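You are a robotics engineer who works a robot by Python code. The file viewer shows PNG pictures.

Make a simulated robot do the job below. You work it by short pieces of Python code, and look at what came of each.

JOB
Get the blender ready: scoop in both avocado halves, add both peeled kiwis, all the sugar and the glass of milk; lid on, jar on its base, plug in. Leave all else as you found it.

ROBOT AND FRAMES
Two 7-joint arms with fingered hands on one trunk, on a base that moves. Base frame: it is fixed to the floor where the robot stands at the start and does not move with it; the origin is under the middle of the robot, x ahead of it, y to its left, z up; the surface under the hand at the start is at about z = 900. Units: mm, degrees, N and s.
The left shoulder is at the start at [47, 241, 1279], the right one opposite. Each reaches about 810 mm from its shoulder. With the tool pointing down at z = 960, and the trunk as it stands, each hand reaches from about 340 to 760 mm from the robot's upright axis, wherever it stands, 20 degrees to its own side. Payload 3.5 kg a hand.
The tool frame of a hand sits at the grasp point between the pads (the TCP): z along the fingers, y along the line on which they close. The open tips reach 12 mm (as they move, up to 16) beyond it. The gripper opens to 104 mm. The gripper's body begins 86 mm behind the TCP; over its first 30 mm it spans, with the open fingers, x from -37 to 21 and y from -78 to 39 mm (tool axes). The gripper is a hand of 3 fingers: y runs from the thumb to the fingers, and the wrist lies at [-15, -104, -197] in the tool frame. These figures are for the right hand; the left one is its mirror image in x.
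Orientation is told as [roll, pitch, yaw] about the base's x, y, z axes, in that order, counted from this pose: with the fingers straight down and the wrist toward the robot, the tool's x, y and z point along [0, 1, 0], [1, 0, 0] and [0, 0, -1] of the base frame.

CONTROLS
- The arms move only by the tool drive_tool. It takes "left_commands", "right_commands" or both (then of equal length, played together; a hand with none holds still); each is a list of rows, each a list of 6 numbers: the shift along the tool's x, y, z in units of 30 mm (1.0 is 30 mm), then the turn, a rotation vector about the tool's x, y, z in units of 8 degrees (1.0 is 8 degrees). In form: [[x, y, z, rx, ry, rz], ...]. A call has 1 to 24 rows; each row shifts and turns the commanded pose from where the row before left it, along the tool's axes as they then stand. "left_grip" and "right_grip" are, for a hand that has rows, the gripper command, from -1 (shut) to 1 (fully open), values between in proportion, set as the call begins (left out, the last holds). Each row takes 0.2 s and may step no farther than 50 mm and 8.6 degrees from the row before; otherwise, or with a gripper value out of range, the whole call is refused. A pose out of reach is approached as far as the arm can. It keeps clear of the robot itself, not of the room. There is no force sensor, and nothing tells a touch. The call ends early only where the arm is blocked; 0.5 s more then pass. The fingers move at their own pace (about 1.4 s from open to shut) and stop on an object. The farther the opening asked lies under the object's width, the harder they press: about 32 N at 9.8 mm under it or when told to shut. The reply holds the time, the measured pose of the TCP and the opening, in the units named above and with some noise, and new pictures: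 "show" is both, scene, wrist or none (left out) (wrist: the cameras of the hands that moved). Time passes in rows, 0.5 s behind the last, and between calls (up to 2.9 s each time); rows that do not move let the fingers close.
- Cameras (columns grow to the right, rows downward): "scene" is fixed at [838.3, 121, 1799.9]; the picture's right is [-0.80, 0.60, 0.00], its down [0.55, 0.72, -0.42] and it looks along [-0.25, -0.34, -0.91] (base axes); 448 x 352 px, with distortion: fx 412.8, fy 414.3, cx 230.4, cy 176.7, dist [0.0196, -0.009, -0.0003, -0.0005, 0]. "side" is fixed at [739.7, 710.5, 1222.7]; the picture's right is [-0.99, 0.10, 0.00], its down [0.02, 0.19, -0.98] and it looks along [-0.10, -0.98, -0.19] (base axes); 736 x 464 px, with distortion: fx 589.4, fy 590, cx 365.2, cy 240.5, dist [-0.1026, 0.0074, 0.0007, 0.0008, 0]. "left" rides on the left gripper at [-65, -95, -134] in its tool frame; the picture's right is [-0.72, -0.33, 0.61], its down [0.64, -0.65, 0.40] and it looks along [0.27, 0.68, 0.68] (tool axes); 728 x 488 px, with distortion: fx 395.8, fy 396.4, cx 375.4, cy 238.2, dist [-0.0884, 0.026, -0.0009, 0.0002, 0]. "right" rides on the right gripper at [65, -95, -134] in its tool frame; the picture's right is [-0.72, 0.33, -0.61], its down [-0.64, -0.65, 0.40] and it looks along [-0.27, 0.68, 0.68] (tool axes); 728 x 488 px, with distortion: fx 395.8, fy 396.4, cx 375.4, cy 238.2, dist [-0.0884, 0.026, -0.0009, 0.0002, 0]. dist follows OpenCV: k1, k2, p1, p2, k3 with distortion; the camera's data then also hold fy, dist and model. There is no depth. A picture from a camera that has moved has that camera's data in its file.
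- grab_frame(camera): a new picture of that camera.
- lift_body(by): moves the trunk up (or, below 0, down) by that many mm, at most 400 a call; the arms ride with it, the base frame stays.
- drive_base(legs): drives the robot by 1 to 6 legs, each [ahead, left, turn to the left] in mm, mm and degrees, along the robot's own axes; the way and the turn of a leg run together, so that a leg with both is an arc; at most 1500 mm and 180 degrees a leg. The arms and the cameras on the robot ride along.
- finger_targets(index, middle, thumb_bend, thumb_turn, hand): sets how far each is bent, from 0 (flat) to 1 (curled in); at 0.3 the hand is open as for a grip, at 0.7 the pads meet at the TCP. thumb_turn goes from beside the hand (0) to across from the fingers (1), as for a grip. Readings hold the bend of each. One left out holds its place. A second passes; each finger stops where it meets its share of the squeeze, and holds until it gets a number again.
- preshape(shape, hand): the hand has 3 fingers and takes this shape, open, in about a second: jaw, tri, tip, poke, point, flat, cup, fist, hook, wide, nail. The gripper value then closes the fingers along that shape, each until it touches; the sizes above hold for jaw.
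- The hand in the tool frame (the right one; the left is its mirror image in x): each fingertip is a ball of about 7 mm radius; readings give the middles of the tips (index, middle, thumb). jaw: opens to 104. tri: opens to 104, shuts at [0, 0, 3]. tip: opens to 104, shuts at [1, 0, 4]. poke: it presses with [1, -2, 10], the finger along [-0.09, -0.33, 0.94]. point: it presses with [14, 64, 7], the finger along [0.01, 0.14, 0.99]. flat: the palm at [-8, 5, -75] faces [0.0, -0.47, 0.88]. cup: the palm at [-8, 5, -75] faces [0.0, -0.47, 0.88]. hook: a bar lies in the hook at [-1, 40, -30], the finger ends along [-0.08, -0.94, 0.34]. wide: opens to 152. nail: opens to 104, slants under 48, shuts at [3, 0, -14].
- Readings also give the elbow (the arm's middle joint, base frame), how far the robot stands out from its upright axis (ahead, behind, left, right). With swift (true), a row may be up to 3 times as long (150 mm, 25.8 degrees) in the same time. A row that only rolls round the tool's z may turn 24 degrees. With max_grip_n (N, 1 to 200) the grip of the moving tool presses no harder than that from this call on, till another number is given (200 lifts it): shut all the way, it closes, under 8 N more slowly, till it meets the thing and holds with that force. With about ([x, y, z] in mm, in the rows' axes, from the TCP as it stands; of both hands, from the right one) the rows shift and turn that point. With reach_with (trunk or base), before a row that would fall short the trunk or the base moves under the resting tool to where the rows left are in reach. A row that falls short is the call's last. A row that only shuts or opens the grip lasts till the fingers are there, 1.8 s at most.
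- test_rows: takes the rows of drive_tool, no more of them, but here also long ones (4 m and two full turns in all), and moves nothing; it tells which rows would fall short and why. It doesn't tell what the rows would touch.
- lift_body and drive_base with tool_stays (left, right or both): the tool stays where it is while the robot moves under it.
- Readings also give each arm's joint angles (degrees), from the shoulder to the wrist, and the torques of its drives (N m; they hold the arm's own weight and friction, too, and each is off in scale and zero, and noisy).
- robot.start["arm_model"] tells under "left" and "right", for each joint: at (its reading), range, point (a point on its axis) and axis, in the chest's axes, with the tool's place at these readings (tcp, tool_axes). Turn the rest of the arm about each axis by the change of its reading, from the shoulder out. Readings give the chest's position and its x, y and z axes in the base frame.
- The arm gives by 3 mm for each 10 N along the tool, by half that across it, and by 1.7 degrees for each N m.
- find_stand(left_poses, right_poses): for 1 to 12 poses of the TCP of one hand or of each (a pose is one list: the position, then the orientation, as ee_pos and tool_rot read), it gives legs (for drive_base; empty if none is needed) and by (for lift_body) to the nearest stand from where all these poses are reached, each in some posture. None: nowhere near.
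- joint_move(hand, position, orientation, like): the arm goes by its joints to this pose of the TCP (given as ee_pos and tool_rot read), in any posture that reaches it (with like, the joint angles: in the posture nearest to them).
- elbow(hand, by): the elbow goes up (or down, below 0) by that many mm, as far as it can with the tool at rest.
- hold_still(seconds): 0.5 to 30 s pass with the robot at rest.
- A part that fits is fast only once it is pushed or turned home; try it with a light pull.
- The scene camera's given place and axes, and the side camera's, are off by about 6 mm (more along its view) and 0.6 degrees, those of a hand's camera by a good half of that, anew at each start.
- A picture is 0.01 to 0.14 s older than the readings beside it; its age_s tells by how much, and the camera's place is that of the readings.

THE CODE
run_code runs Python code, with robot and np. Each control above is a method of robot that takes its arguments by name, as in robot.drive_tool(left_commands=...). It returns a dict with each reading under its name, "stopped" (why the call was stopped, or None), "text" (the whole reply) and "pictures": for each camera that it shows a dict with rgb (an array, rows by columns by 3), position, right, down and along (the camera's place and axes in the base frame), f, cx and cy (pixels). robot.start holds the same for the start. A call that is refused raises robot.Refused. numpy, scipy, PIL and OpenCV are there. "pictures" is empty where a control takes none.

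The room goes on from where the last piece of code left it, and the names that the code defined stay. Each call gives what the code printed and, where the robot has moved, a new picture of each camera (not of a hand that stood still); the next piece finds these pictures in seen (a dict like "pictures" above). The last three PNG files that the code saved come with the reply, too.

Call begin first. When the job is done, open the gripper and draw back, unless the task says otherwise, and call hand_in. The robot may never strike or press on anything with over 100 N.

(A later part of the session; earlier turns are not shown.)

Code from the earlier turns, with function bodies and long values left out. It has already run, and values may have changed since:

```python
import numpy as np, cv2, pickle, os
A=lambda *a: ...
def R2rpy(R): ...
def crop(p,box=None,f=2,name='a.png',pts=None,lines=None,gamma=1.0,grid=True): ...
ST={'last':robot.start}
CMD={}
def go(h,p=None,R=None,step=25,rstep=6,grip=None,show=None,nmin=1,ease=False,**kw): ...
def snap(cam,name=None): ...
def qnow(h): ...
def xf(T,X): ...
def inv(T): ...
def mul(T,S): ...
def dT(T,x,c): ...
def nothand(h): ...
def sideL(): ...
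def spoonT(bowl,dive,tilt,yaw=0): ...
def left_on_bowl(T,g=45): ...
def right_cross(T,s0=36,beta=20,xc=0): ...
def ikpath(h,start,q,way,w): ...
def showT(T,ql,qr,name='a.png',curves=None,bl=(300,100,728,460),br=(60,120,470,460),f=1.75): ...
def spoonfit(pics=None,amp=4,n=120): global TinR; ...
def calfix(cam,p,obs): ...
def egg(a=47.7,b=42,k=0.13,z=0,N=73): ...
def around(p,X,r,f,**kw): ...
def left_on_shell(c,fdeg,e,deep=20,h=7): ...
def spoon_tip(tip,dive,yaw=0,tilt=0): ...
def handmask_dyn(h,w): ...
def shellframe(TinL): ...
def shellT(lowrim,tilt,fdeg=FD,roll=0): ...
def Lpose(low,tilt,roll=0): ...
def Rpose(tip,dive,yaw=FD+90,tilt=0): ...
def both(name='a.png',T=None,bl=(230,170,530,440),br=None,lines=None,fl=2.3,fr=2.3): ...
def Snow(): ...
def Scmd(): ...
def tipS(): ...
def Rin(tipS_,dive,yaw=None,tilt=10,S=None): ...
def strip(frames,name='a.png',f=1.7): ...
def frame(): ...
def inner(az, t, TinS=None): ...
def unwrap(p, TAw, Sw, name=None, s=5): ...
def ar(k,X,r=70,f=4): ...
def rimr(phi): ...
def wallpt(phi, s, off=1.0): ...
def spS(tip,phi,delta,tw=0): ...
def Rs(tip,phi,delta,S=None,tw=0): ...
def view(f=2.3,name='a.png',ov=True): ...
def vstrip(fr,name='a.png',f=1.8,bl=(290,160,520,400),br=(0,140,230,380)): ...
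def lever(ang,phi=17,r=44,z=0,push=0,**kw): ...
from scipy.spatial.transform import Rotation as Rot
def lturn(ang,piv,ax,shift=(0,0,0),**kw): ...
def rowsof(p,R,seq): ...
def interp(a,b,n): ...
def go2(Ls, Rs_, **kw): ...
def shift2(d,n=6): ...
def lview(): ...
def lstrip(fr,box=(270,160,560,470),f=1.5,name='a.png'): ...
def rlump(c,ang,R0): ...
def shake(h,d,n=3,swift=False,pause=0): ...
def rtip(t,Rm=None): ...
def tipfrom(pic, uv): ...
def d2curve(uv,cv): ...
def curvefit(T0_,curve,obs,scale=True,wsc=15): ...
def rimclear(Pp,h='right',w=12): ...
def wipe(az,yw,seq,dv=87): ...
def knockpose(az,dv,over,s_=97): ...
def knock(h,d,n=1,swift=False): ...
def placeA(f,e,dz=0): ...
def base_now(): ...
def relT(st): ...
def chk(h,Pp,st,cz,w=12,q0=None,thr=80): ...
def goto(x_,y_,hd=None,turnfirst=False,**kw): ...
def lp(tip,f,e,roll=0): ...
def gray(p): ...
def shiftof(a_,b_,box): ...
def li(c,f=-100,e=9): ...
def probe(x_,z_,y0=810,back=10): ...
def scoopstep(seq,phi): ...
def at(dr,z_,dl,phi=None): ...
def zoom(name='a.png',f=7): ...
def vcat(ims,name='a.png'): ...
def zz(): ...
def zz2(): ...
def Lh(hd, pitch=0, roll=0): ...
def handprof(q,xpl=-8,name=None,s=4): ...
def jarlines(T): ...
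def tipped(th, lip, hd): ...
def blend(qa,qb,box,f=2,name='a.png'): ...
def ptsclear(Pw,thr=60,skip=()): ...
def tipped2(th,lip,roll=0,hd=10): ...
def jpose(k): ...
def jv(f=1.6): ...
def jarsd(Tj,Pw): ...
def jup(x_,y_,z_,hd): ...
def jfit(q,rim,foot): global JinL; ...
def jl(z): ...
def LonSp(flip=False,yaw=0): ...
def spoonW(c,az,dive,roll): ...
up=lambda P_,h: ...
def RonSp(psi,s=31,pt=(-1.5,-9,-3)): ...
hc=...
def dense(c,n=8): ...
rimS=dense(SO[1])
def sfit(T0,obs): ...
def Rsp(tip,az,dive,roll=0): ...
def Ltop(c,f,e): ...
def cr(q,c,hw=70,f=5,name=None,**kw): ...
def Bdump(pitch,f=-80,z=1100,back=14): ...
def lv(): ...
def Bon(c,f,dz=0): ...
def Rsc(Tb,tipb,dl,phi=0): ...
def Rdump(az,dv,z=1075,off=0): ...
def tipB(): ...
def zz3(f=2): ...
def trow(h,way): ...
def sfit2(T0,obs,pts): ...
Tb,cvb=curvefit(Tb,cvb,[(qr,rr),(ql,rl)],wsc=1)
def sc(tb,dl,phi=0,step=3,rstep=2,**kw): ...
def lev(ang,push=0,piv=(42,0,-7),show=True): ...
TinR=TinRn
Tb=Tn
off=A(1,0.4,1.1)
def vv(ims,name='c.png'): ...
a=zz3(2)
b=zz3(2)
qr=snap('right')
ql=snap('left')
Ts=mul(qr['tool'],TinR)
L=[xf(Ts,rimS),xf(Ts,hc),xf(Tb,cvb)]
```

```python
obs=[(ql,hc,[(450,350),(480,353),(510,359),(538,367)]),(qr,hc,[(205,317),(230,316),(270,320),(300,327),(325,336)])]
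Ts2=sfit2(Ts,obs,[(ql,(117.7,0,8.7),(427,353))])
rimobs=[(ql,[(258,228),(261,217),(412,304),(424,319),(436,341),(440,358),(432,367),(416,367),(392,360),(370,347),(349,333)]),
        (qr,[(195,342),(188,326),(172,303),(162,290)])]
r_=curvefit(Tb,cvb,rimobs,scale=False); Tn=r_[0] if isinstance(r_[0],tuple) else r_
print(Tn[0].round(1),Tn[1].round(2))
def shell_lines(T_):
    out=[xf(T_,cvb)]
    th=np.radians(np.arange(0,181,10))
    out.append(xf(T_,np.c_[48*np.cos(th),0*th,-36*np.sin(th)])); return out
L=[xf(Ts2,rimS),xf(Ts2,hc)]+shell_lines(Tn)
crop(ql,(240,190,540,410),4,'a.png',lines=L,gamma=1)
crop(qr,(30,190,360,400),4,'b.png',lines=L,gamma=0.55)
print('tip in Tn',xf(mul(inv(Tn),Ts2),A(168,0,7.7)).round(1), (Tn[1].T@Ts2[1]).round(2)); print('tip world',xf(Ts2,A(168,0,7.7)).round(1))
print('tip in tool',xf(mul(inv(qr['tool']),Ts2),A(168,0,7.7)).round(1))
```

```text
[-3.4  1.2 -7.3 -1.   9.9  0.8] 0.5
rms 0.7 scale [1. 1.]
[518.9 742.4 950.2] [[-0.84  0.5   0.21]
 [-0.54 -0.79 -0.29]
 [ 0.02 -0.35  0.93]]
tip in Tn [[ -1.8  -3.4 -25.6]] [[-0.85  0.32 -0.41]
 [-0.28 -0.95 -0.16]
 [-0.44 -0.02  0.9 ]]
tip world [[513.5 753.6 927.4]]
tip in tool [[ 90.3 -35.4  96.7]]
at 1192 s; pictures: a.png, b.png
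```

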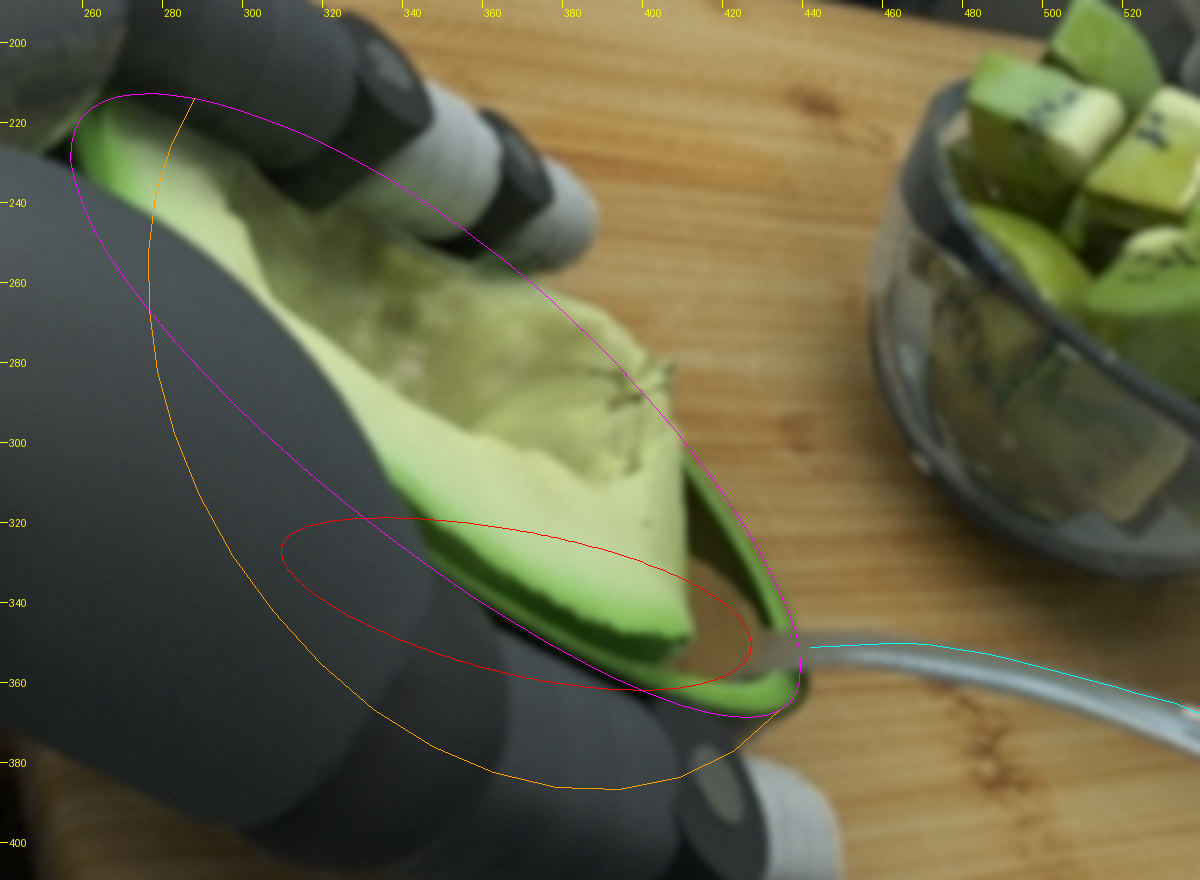

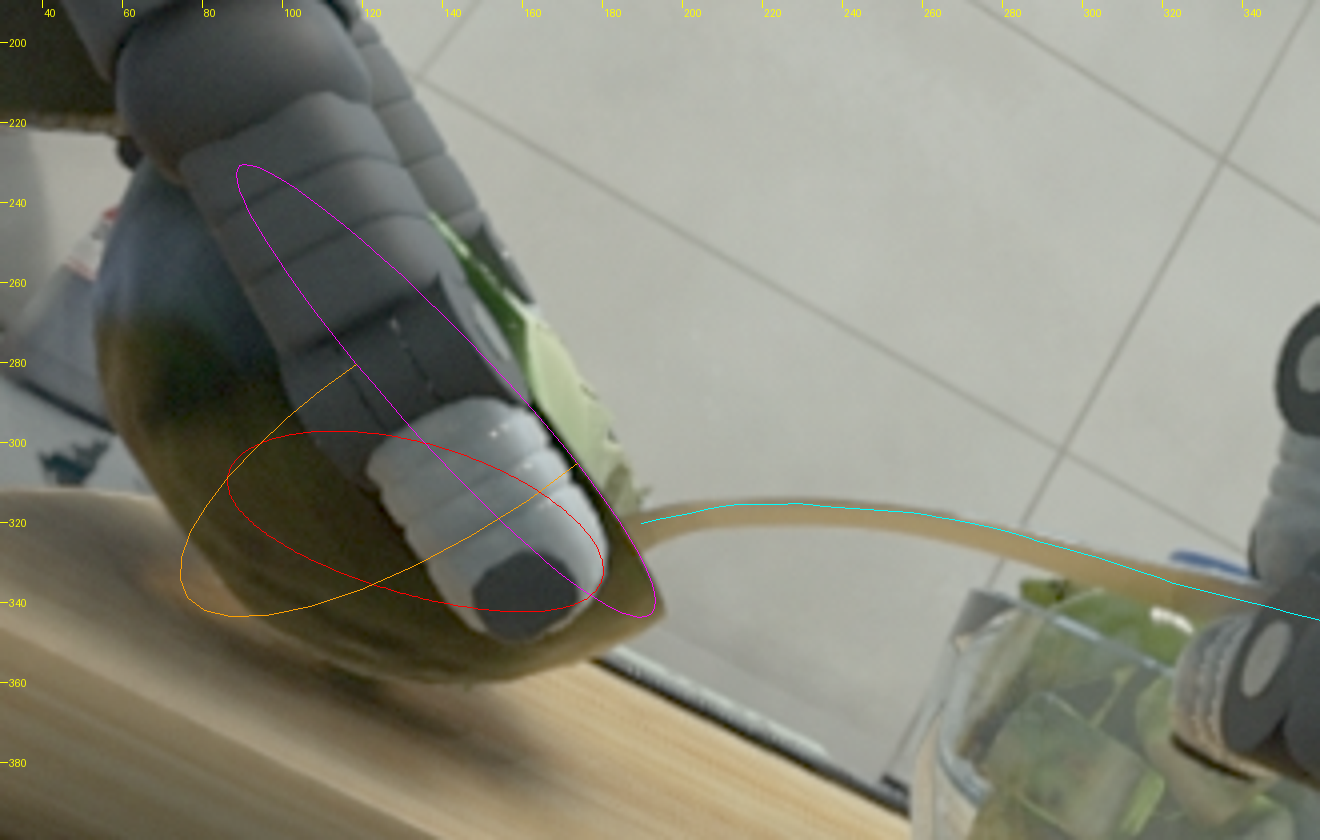

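```python
print(trow('right',[Rsc(Tb,t,d) for t,d in [((-22,0,-25),24),((-28,0,-22),20),((-33,0,-18),16)]]))
sc((-22,0,-25),24); a=zz3(2)
sc((-28,0,-22.5),21); b=zz3(2)
vv([a,b])
```

```text
every row is in reach
right fingertips at the last pose, as now bent (base frame): [[449.0, 658.0, 963.0], [454.0, 645.0, 960.0], [459.0, 657.0, 948.0]]
right at [459.2 648.8 979.5] [ 16.2 -67.8  -3.8] w 3.2 err [-1.31 -1.41 -0.28] [ 0.18 -0.04 -0.07]
   tip [-21.3   0.2 -23.6] R [7.71, -3.16, 1.81, 5.31, -0.47, 0.15, 0.11] L [9.19, 1.22, 4.55, 4.24, -0.54, -0.7, -0.1] 87.3
right at [461.1 650.5 977.9] [ 22.3 -69.3  -9.5] w 3.4 err [-0.85 -2.75  1.39] [-0.14 -0.03  0.51]
   tip [-26.4   0.  -19.9] R [8.45, -4.22, 0.87, 4.73, -0.52, 0.34, 0.18] L [8.78, -0.13, 4.11, 5.26, -0.57, -1.03, -0.1] 87.4
at 1195 s; pictures: scene, right, left, side, c.png
```

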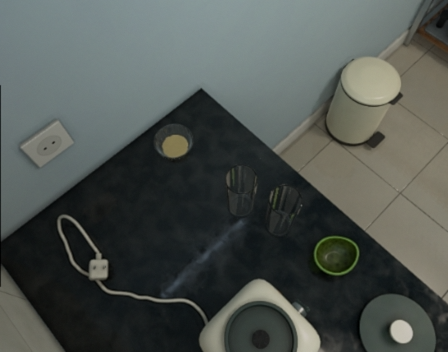

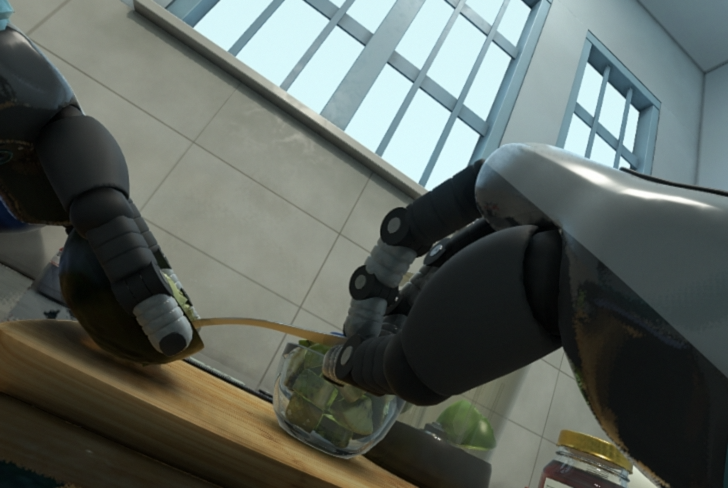

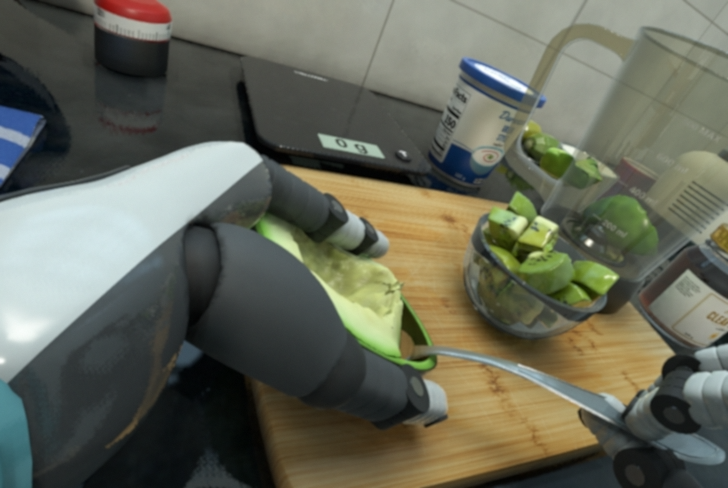

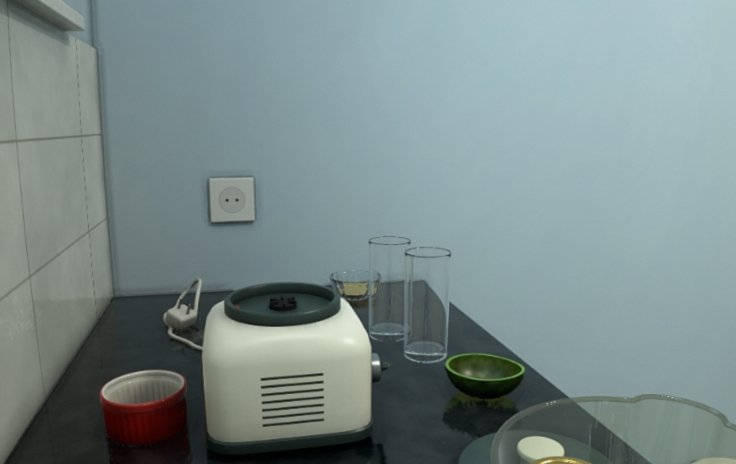

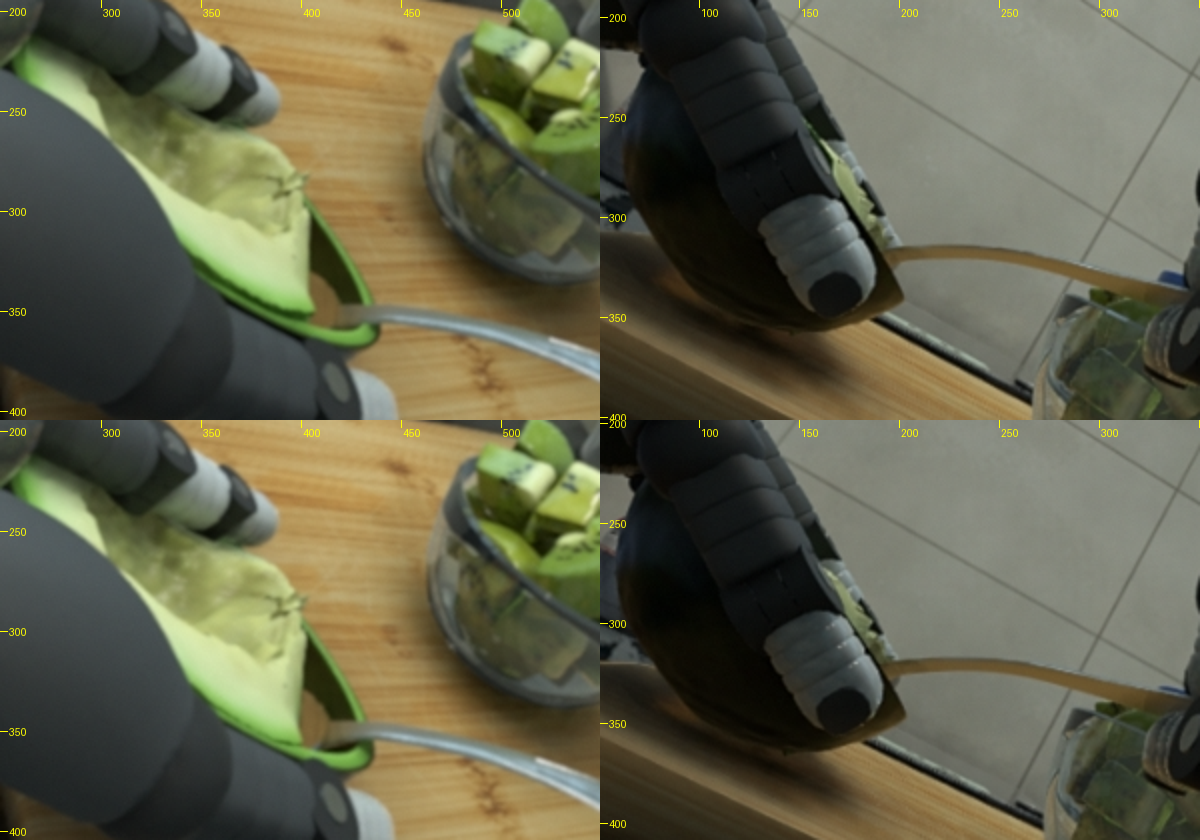

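```python
st=base_now(); cz=ST['last']['chest position'][2]
for t,d in [((-31,0,-17),16),((-33,0,-11),11),((-34,0,-5),6)]:
    print(t,d,chk('right',Rsc(Tb,t,d),st,cz,w=10,q0=qnow('right')))
sc((-31,0,-17),16); a=zz3(3)
vv([a])
```

```text
(-31, 0, -17) 16 ([22, 13, -70, 78, -106, -59, 138], 0.0, {'counter': (29, 'hand2'), 'kbowl': (30, 'hand8')})
(-33, 0, -11) 11 ([22, 10, -71, 71, -109, -65, 146], 0.0, {'counter': (19, 'hand2'), 'kbowl': (32, 'hand8')})
(-34, 0, -5) 6 ([23, 7, -71, 63, -112, -71, 153], 0.0, {'counter': (10, 'hand9'), 'kbowl': (34, 'hand8')})
right at [458.8 650.6 970.6] [ 36.  -71.3 -23.5] w 3.0 err [-1.76 -2.64 -0.51] [-0.23 -0.33  0.39]
   tip [-28.8  -0.1 -16.1] R [8.18, -4.36, 0.89, 5.13, -0.77, 0.09, 0.26] L [8.94, 0.56, 4.23, 4.57, -0.47, -0.86, -0.06] 87.3
at 1199 s; pictures: scene, right, side, c.png
```

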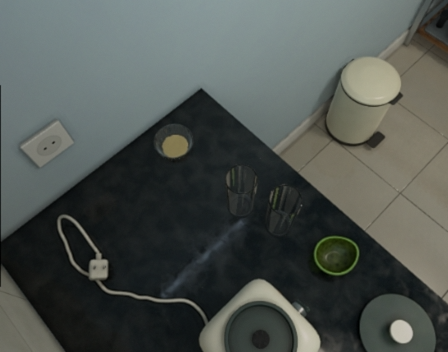

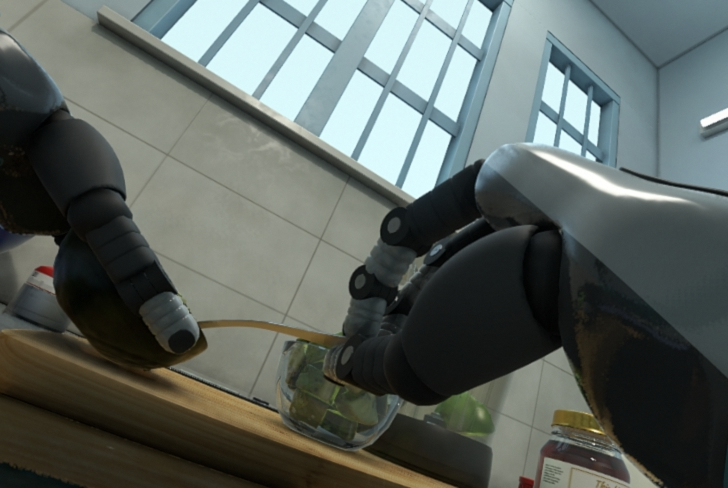

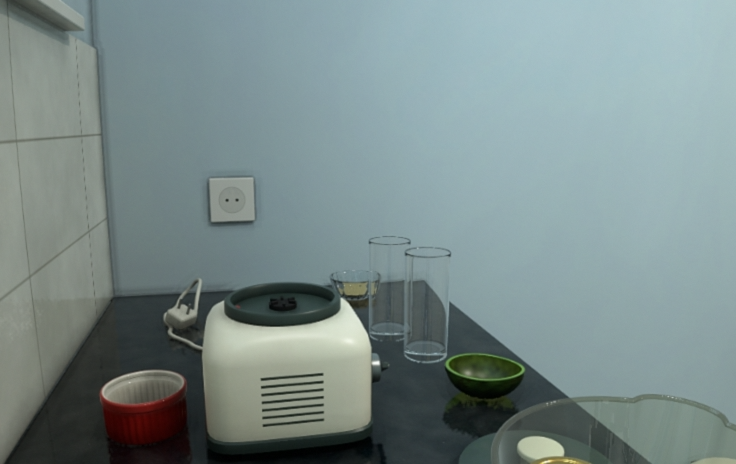

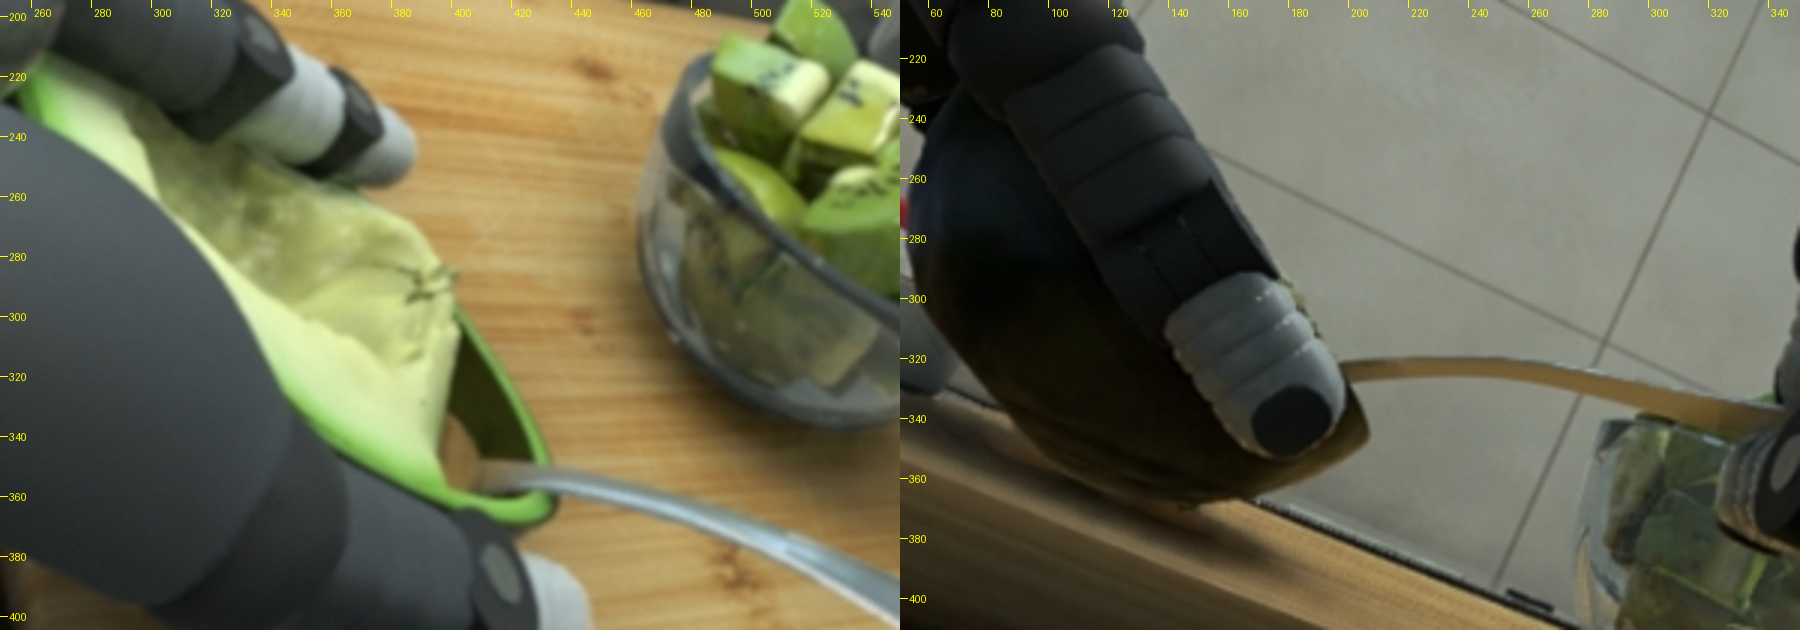

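```python
cs=A(519,743,951); az=np.radians(-128); e_=A(np.cos(az),np.sin(az),0); axn=np.cross(e_,[0,0,1])   # + about axn lifts the nose
print(Rot.from_rotvec(axn*0.1).apply(e_))
def Lrot(ang,P0=None,c=cs,dz=0):
    p,R=P0 if P0 is not None else CMD['left']; Rr=Rot.from_rotvec(axn*np.radians(ang)).as_matrix(); return (c+Rr@(p-c)+A(0,0,dz),Rr@R)
for a_ in [0,6,12,18]:
    P_=Lrot(a_); print(a_,P_[0].round(1),np.round(R2rpy(P_[1]),1),chk('left',P_,st,cz,w=88,q0=qnow('left')))
print(trow('left',[Lrot(6),Lrot(12),Lrot(18)]))
```

```text
[-0.61 -0.78  0.1 ]
0 [512.3 727.1 941.4] [-63.1   0.1   8.8] ([50, 46, -89, 96, 141, 25, -3], 0.1, {'counter': (23, 'hand8'), 'kbowl': (49, 'hand8')})
6 [511.7 726.4 943.2] [-67.2   4.5   8.6] ([47, 46, -85, 95, 138, 20, 4], 0.0, {'counter': (21, 'hand8'), 'kbowl': (48, 'hand8')})
12 [511.3 725.8 945.1] [-71.4   8.8   8.2] ([44, 46, -80, 93, 134, 15, 10], 0.2, {'counter': (19, 'hand8'), 'kbowl': (47, 'hand8')})
18 [510.9 725.4 947. ] [-75.6  13.1   7.3] ([39, 45, -73, 91, 130, 10, 17], 0.0, {'counter': (18, 'hand8'), 'kbowl': (45, 'hand8')})
every row is in reach
left fingertips at the last pose, as now bent (base frame): [[554.0, 722.0, 942.0], [548.0, 729.0, 926.0], [473.0, 715.0, 953.0]]
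at 1202 s; pictures: scene, side
```

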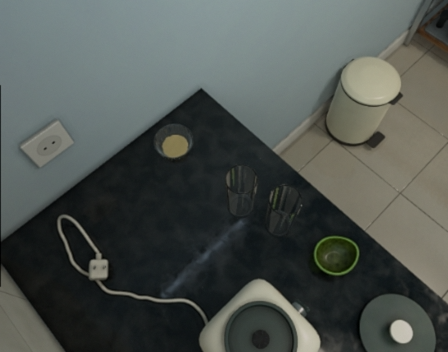

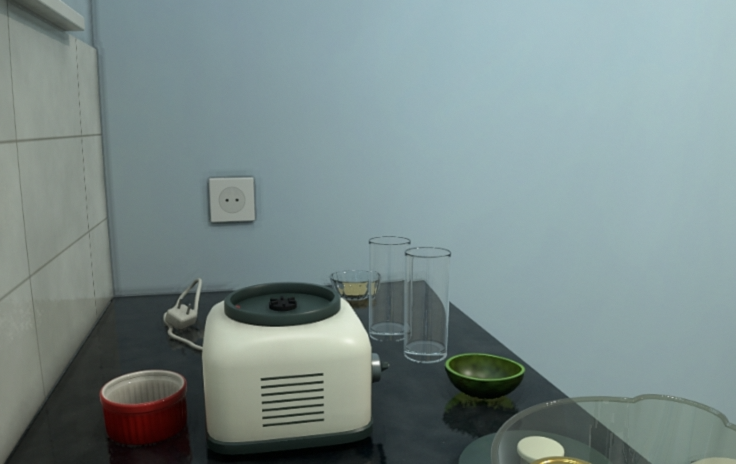

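```python
az=np.radians(-100); e_=A(np.cos(az),np.sin(az),0); axn=np.cross(e_,[0,0,1])
PL0=CMD['left']
for a_ in [8,15]:
    P_=Lrot(a_,PL0,dz=1); print(a_,P_[0].round(1),np.round(R2rpy(P_[1]),1),chk('left',P_,st,cz,w=88,q0=qnow('left')))
ims=[]
for a_ in [8,15]:
    P_=Lrot(a_,PL0,dz=1); go('left',P_[0],P_[1],step=3,rstep=2); r=ST['last']; print('R',r['right_joint torques'],'L',r['left_joint torques'],r['left_gripper_width']); ims.append(zz3(2))
vv(ims)
```

```text
8 [512.1 725.9 944.8] [-70.7   2.7   8.6] ([40, 45, -76, 93, 125, 18, 12], 0.0, {'counter': (25, 'hand8'), 'kbowl': (47, 'hand8')})
15 [511.9 725.2 947.1] [-77.3   4.9   8.2] ([28, 40, -59, 89, 101, 9, 31], 0.2, {'counter': (25, 'hand8'), 'kbowl': (46, 'hand8')})
left at [512.7 727.6 943.1] [-70.6   2.5   8.8] w 87.3 err [ 0.65  1.68 -1.74] [ 0.1  -0.16  0.18]
R [7.38, -3.12, 0.81, 4.69, -0.48, 0.15, 0.13] L [9.3, 0.94, 3.71, 5.11, -0.16, -0.36, -0.03] 87.3
left at [513.2 728.9 945.1] [-77.1   4.4   8.4] w 87.3 err [ 1.28  3.71 -1.99] [ 0.3  -0.44  0.2 ]
R [7.77, -3.39, 0.81, 5.01, -0.79, 0.19, 0.18] L [8.02, 0.59, 3.32, 6.51, -0.3, -0.22, -0.09] 87.3
at 1208 s; pictures: scene, left, side, c.png
```

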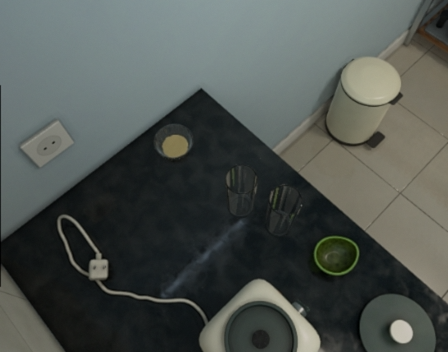

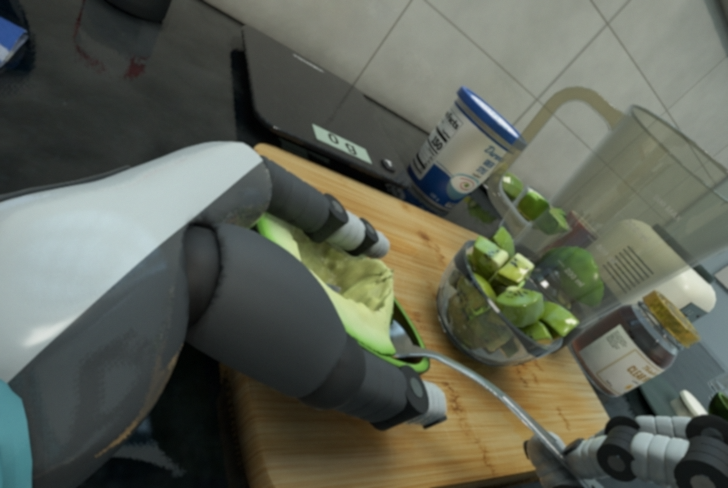

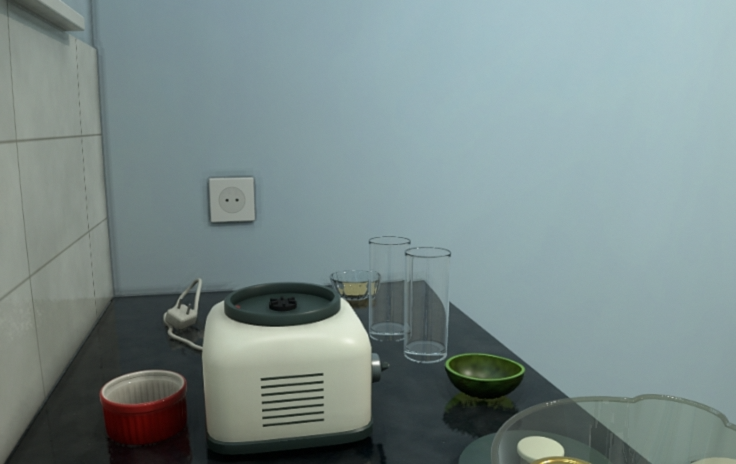

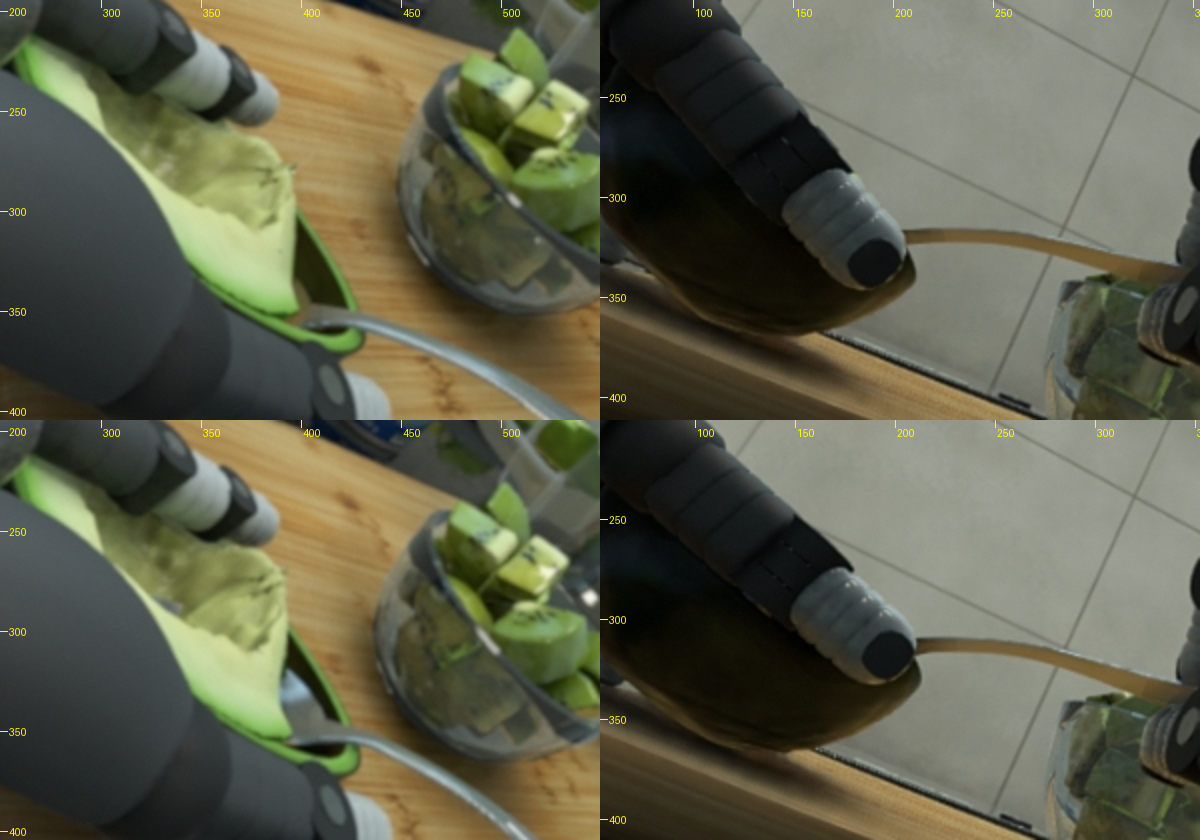

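```python
qr=snap('right'); ql=snap('left')
crop(ql,(240,190,500,410),5,'a.png',gamma=1)
crop(ql,(440,330,728,488),4,'c.png',gamma=0.8)
crop(qr,(150,270,430,420),4,'b.png',gamma=0.6)
print(ST['last']['right_fingertips'],ST['last']['right_bend'])
```

```text
[[5.3, -8.4, -8.0], [-10.7, -8.5, -7.5], [-0.6, -19.9, 5.5]] [0.77, 0.77, 0.7, 1.0]
at 1209 s; pictures: a.png, c.png, b.png
```

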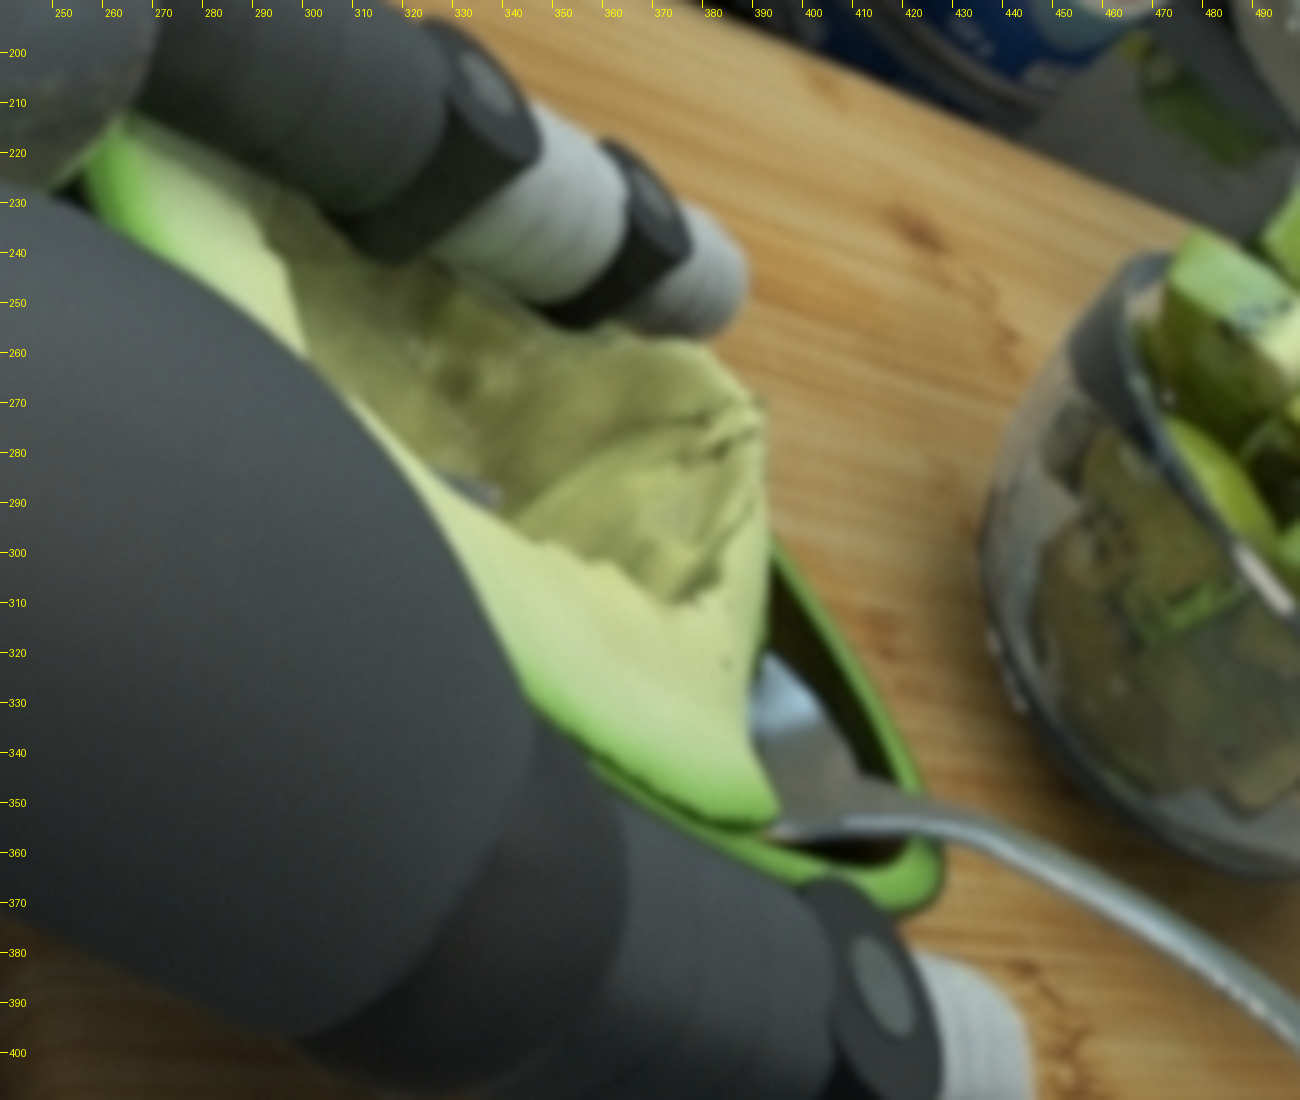

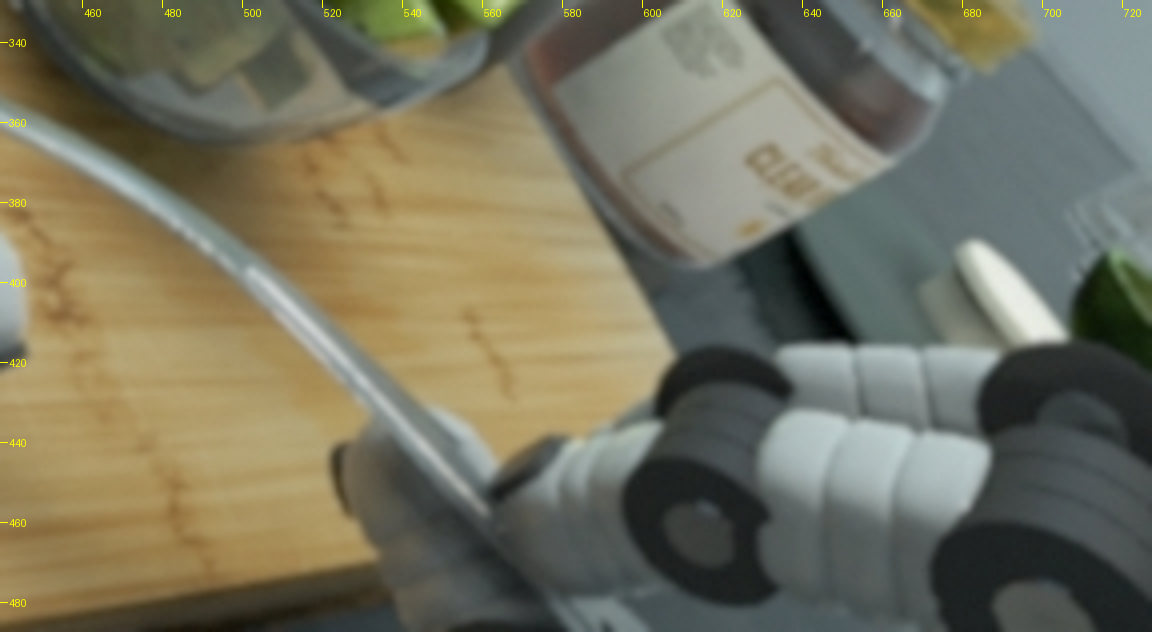

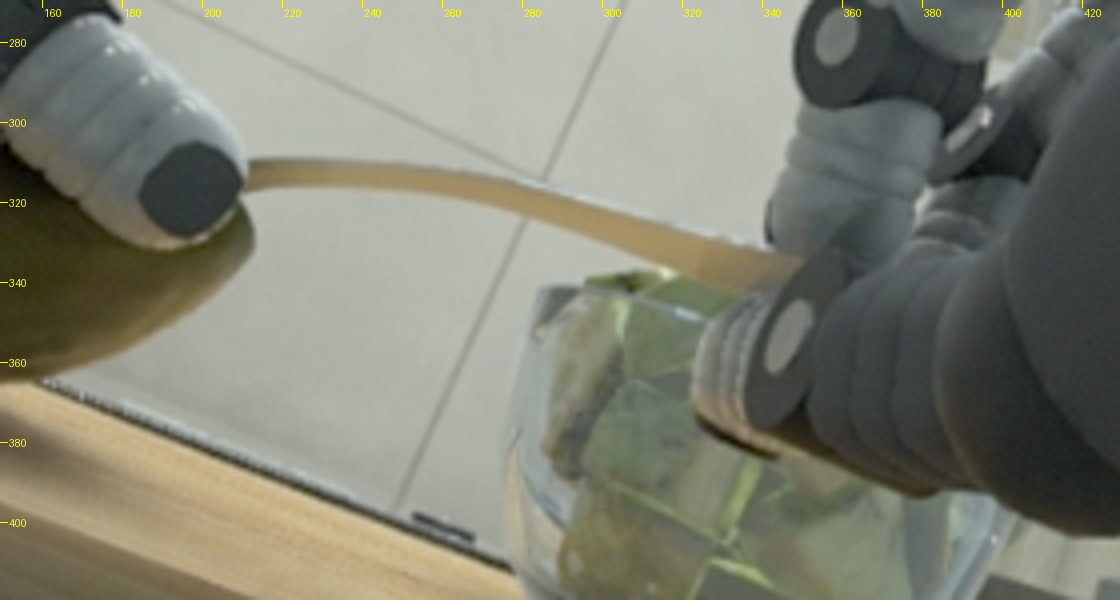

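```python
PR0=CMD['right']; ims=[]
for dz in [5,10]:
    go('right',PR0[0]-A(0,0,dz),PR0[1],step=2.5); r=ST['last']; print('R',r['right_joint torques'],'L',r['left_joint torques'],r['right_bend'],r['right_fingertips']); ims.append(zz3(2))
vv(ims)
```

```text
right at [460.4 650.5 966.5] [ 36.6 -71.  -24.4] w 3.1 err [-0.16 -2.74  0.39] [ 0.07 -0.14  0.06]
R [7.31, -3.6, 0.66, 4.9, -0.65, 0.43, 0.12] L [8.2, 1.1, 2.83, 5.95, -0.32, -0.23, -0.05] [0.77, 0.77, 0.7, 1.0] [[5.3, -8.4, -8.0], [-10.7, -8.5, -7.5], [-0.6, -19.9, 5.5]]
right at [460.3 651.  960.6] [ 37.1 -71.  -24.7] w 3.1 err [-0.26 -2.24 -0.51] [ 0.22 -0.21  0.23]
R [7.3, -4.14, 0.41, 4.28, -0.54, 0.3, 0.17] L [8.75, 1.07, 2.99, 5.79, -0.16, -0.1, 0.02] [0.77, 0.77, 0.7, 1.0] [[5.4, -7.2, -6.8], [-9.8, -10.3, -8.3], [-0.6, -19.9, 5.5]]
at 1211 s; pictures: scene, right, side, c.png
```

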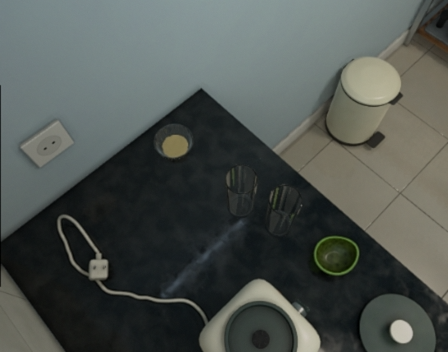

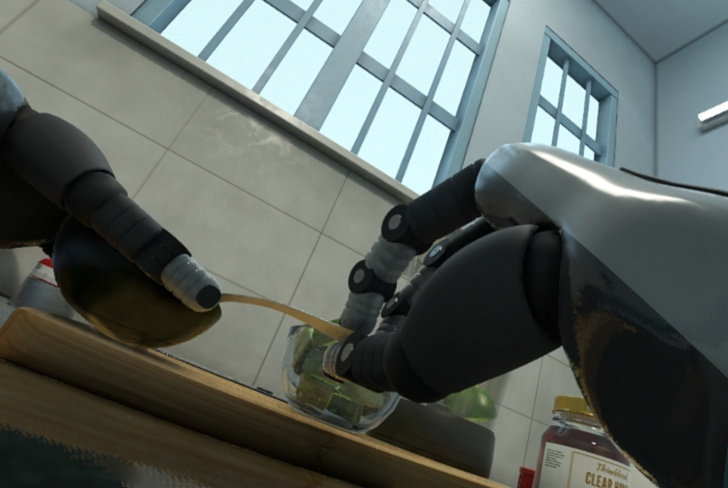

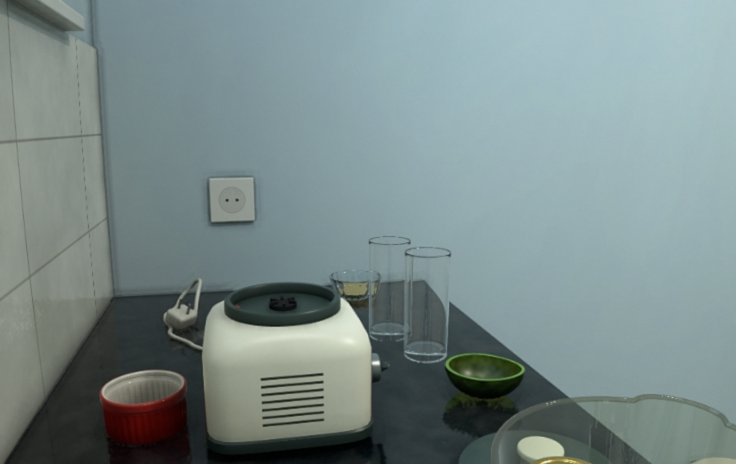

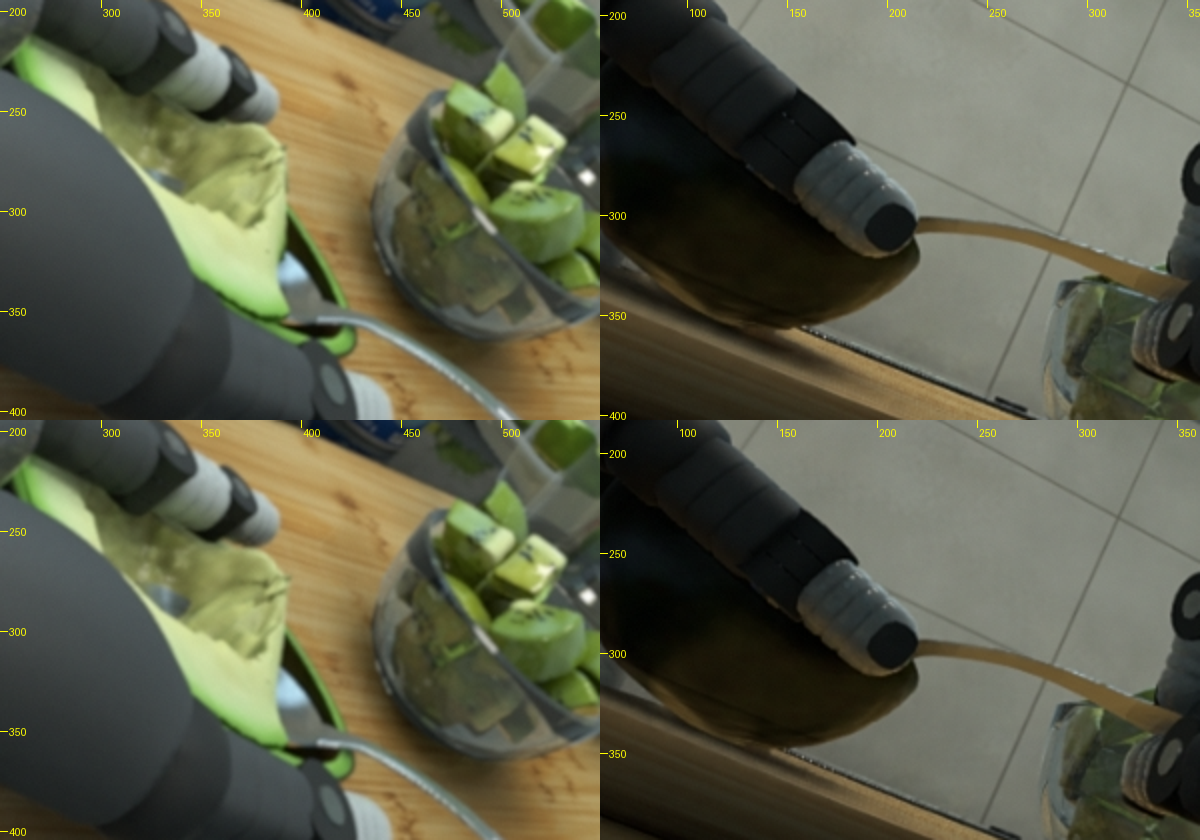

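```python
p,R=Rsc(Tb,(-22,0,-21),20)
print((p-PR0[0]).round(1))
go('right',PR0[0]-5*(PR0[1]@TinR[1][:,0])-A(0,0,3),PR0[1],step=3)
go('right',p+off,R,step=3,rstep=2); r=ST['last']; print('R',r['right_joint torques'],'L',r['left_joint torques'],r['right_bend'],r['right_fingertips'])
qr=snap('right'); ql=snap('left')
Ts=mul(qr['tool'],TinR)
crop(ql,(240,190,600,450),4,'a.png',lines=[xf(Ts,rimS),xf(Ts,hc)],gamma=1)
crop(qr,(30,190,400,400),4,'b.png',lines=[xf(Ts,rimS),xf(Ts,hc)],gamma=0.55)
```

```text
[-4.  -5.7  2.7]
right at [457.3 648.8 968. ] [ 36.4 -70.8 -24.1] w 2.4 err [-0.4  -0.39 -0.76] [0.09 0.07 0.17]
right at [457.5 647.9 974.2] [ 25.6 -70.  -13. ] w 1.7 err [-0.08 -0.08 -0.69] [ 0.06 -0.36  0.3 ]
R [7.74, -2.1, 1.76, 4.96, -0.61, -0.47, 0.13] L [9.64, 3.52, 4.74, 4.38, -0.26, 0.5, -0.1] [0.76, 0.77, 0.7, 1.0] [[4.9, -6.9, -6.5], [-10.2, -10.1, -10.4], [-0.5, -19.0, 5.9]]
at 1214 s; pictures: scene, right, side, a.png, b.png
```

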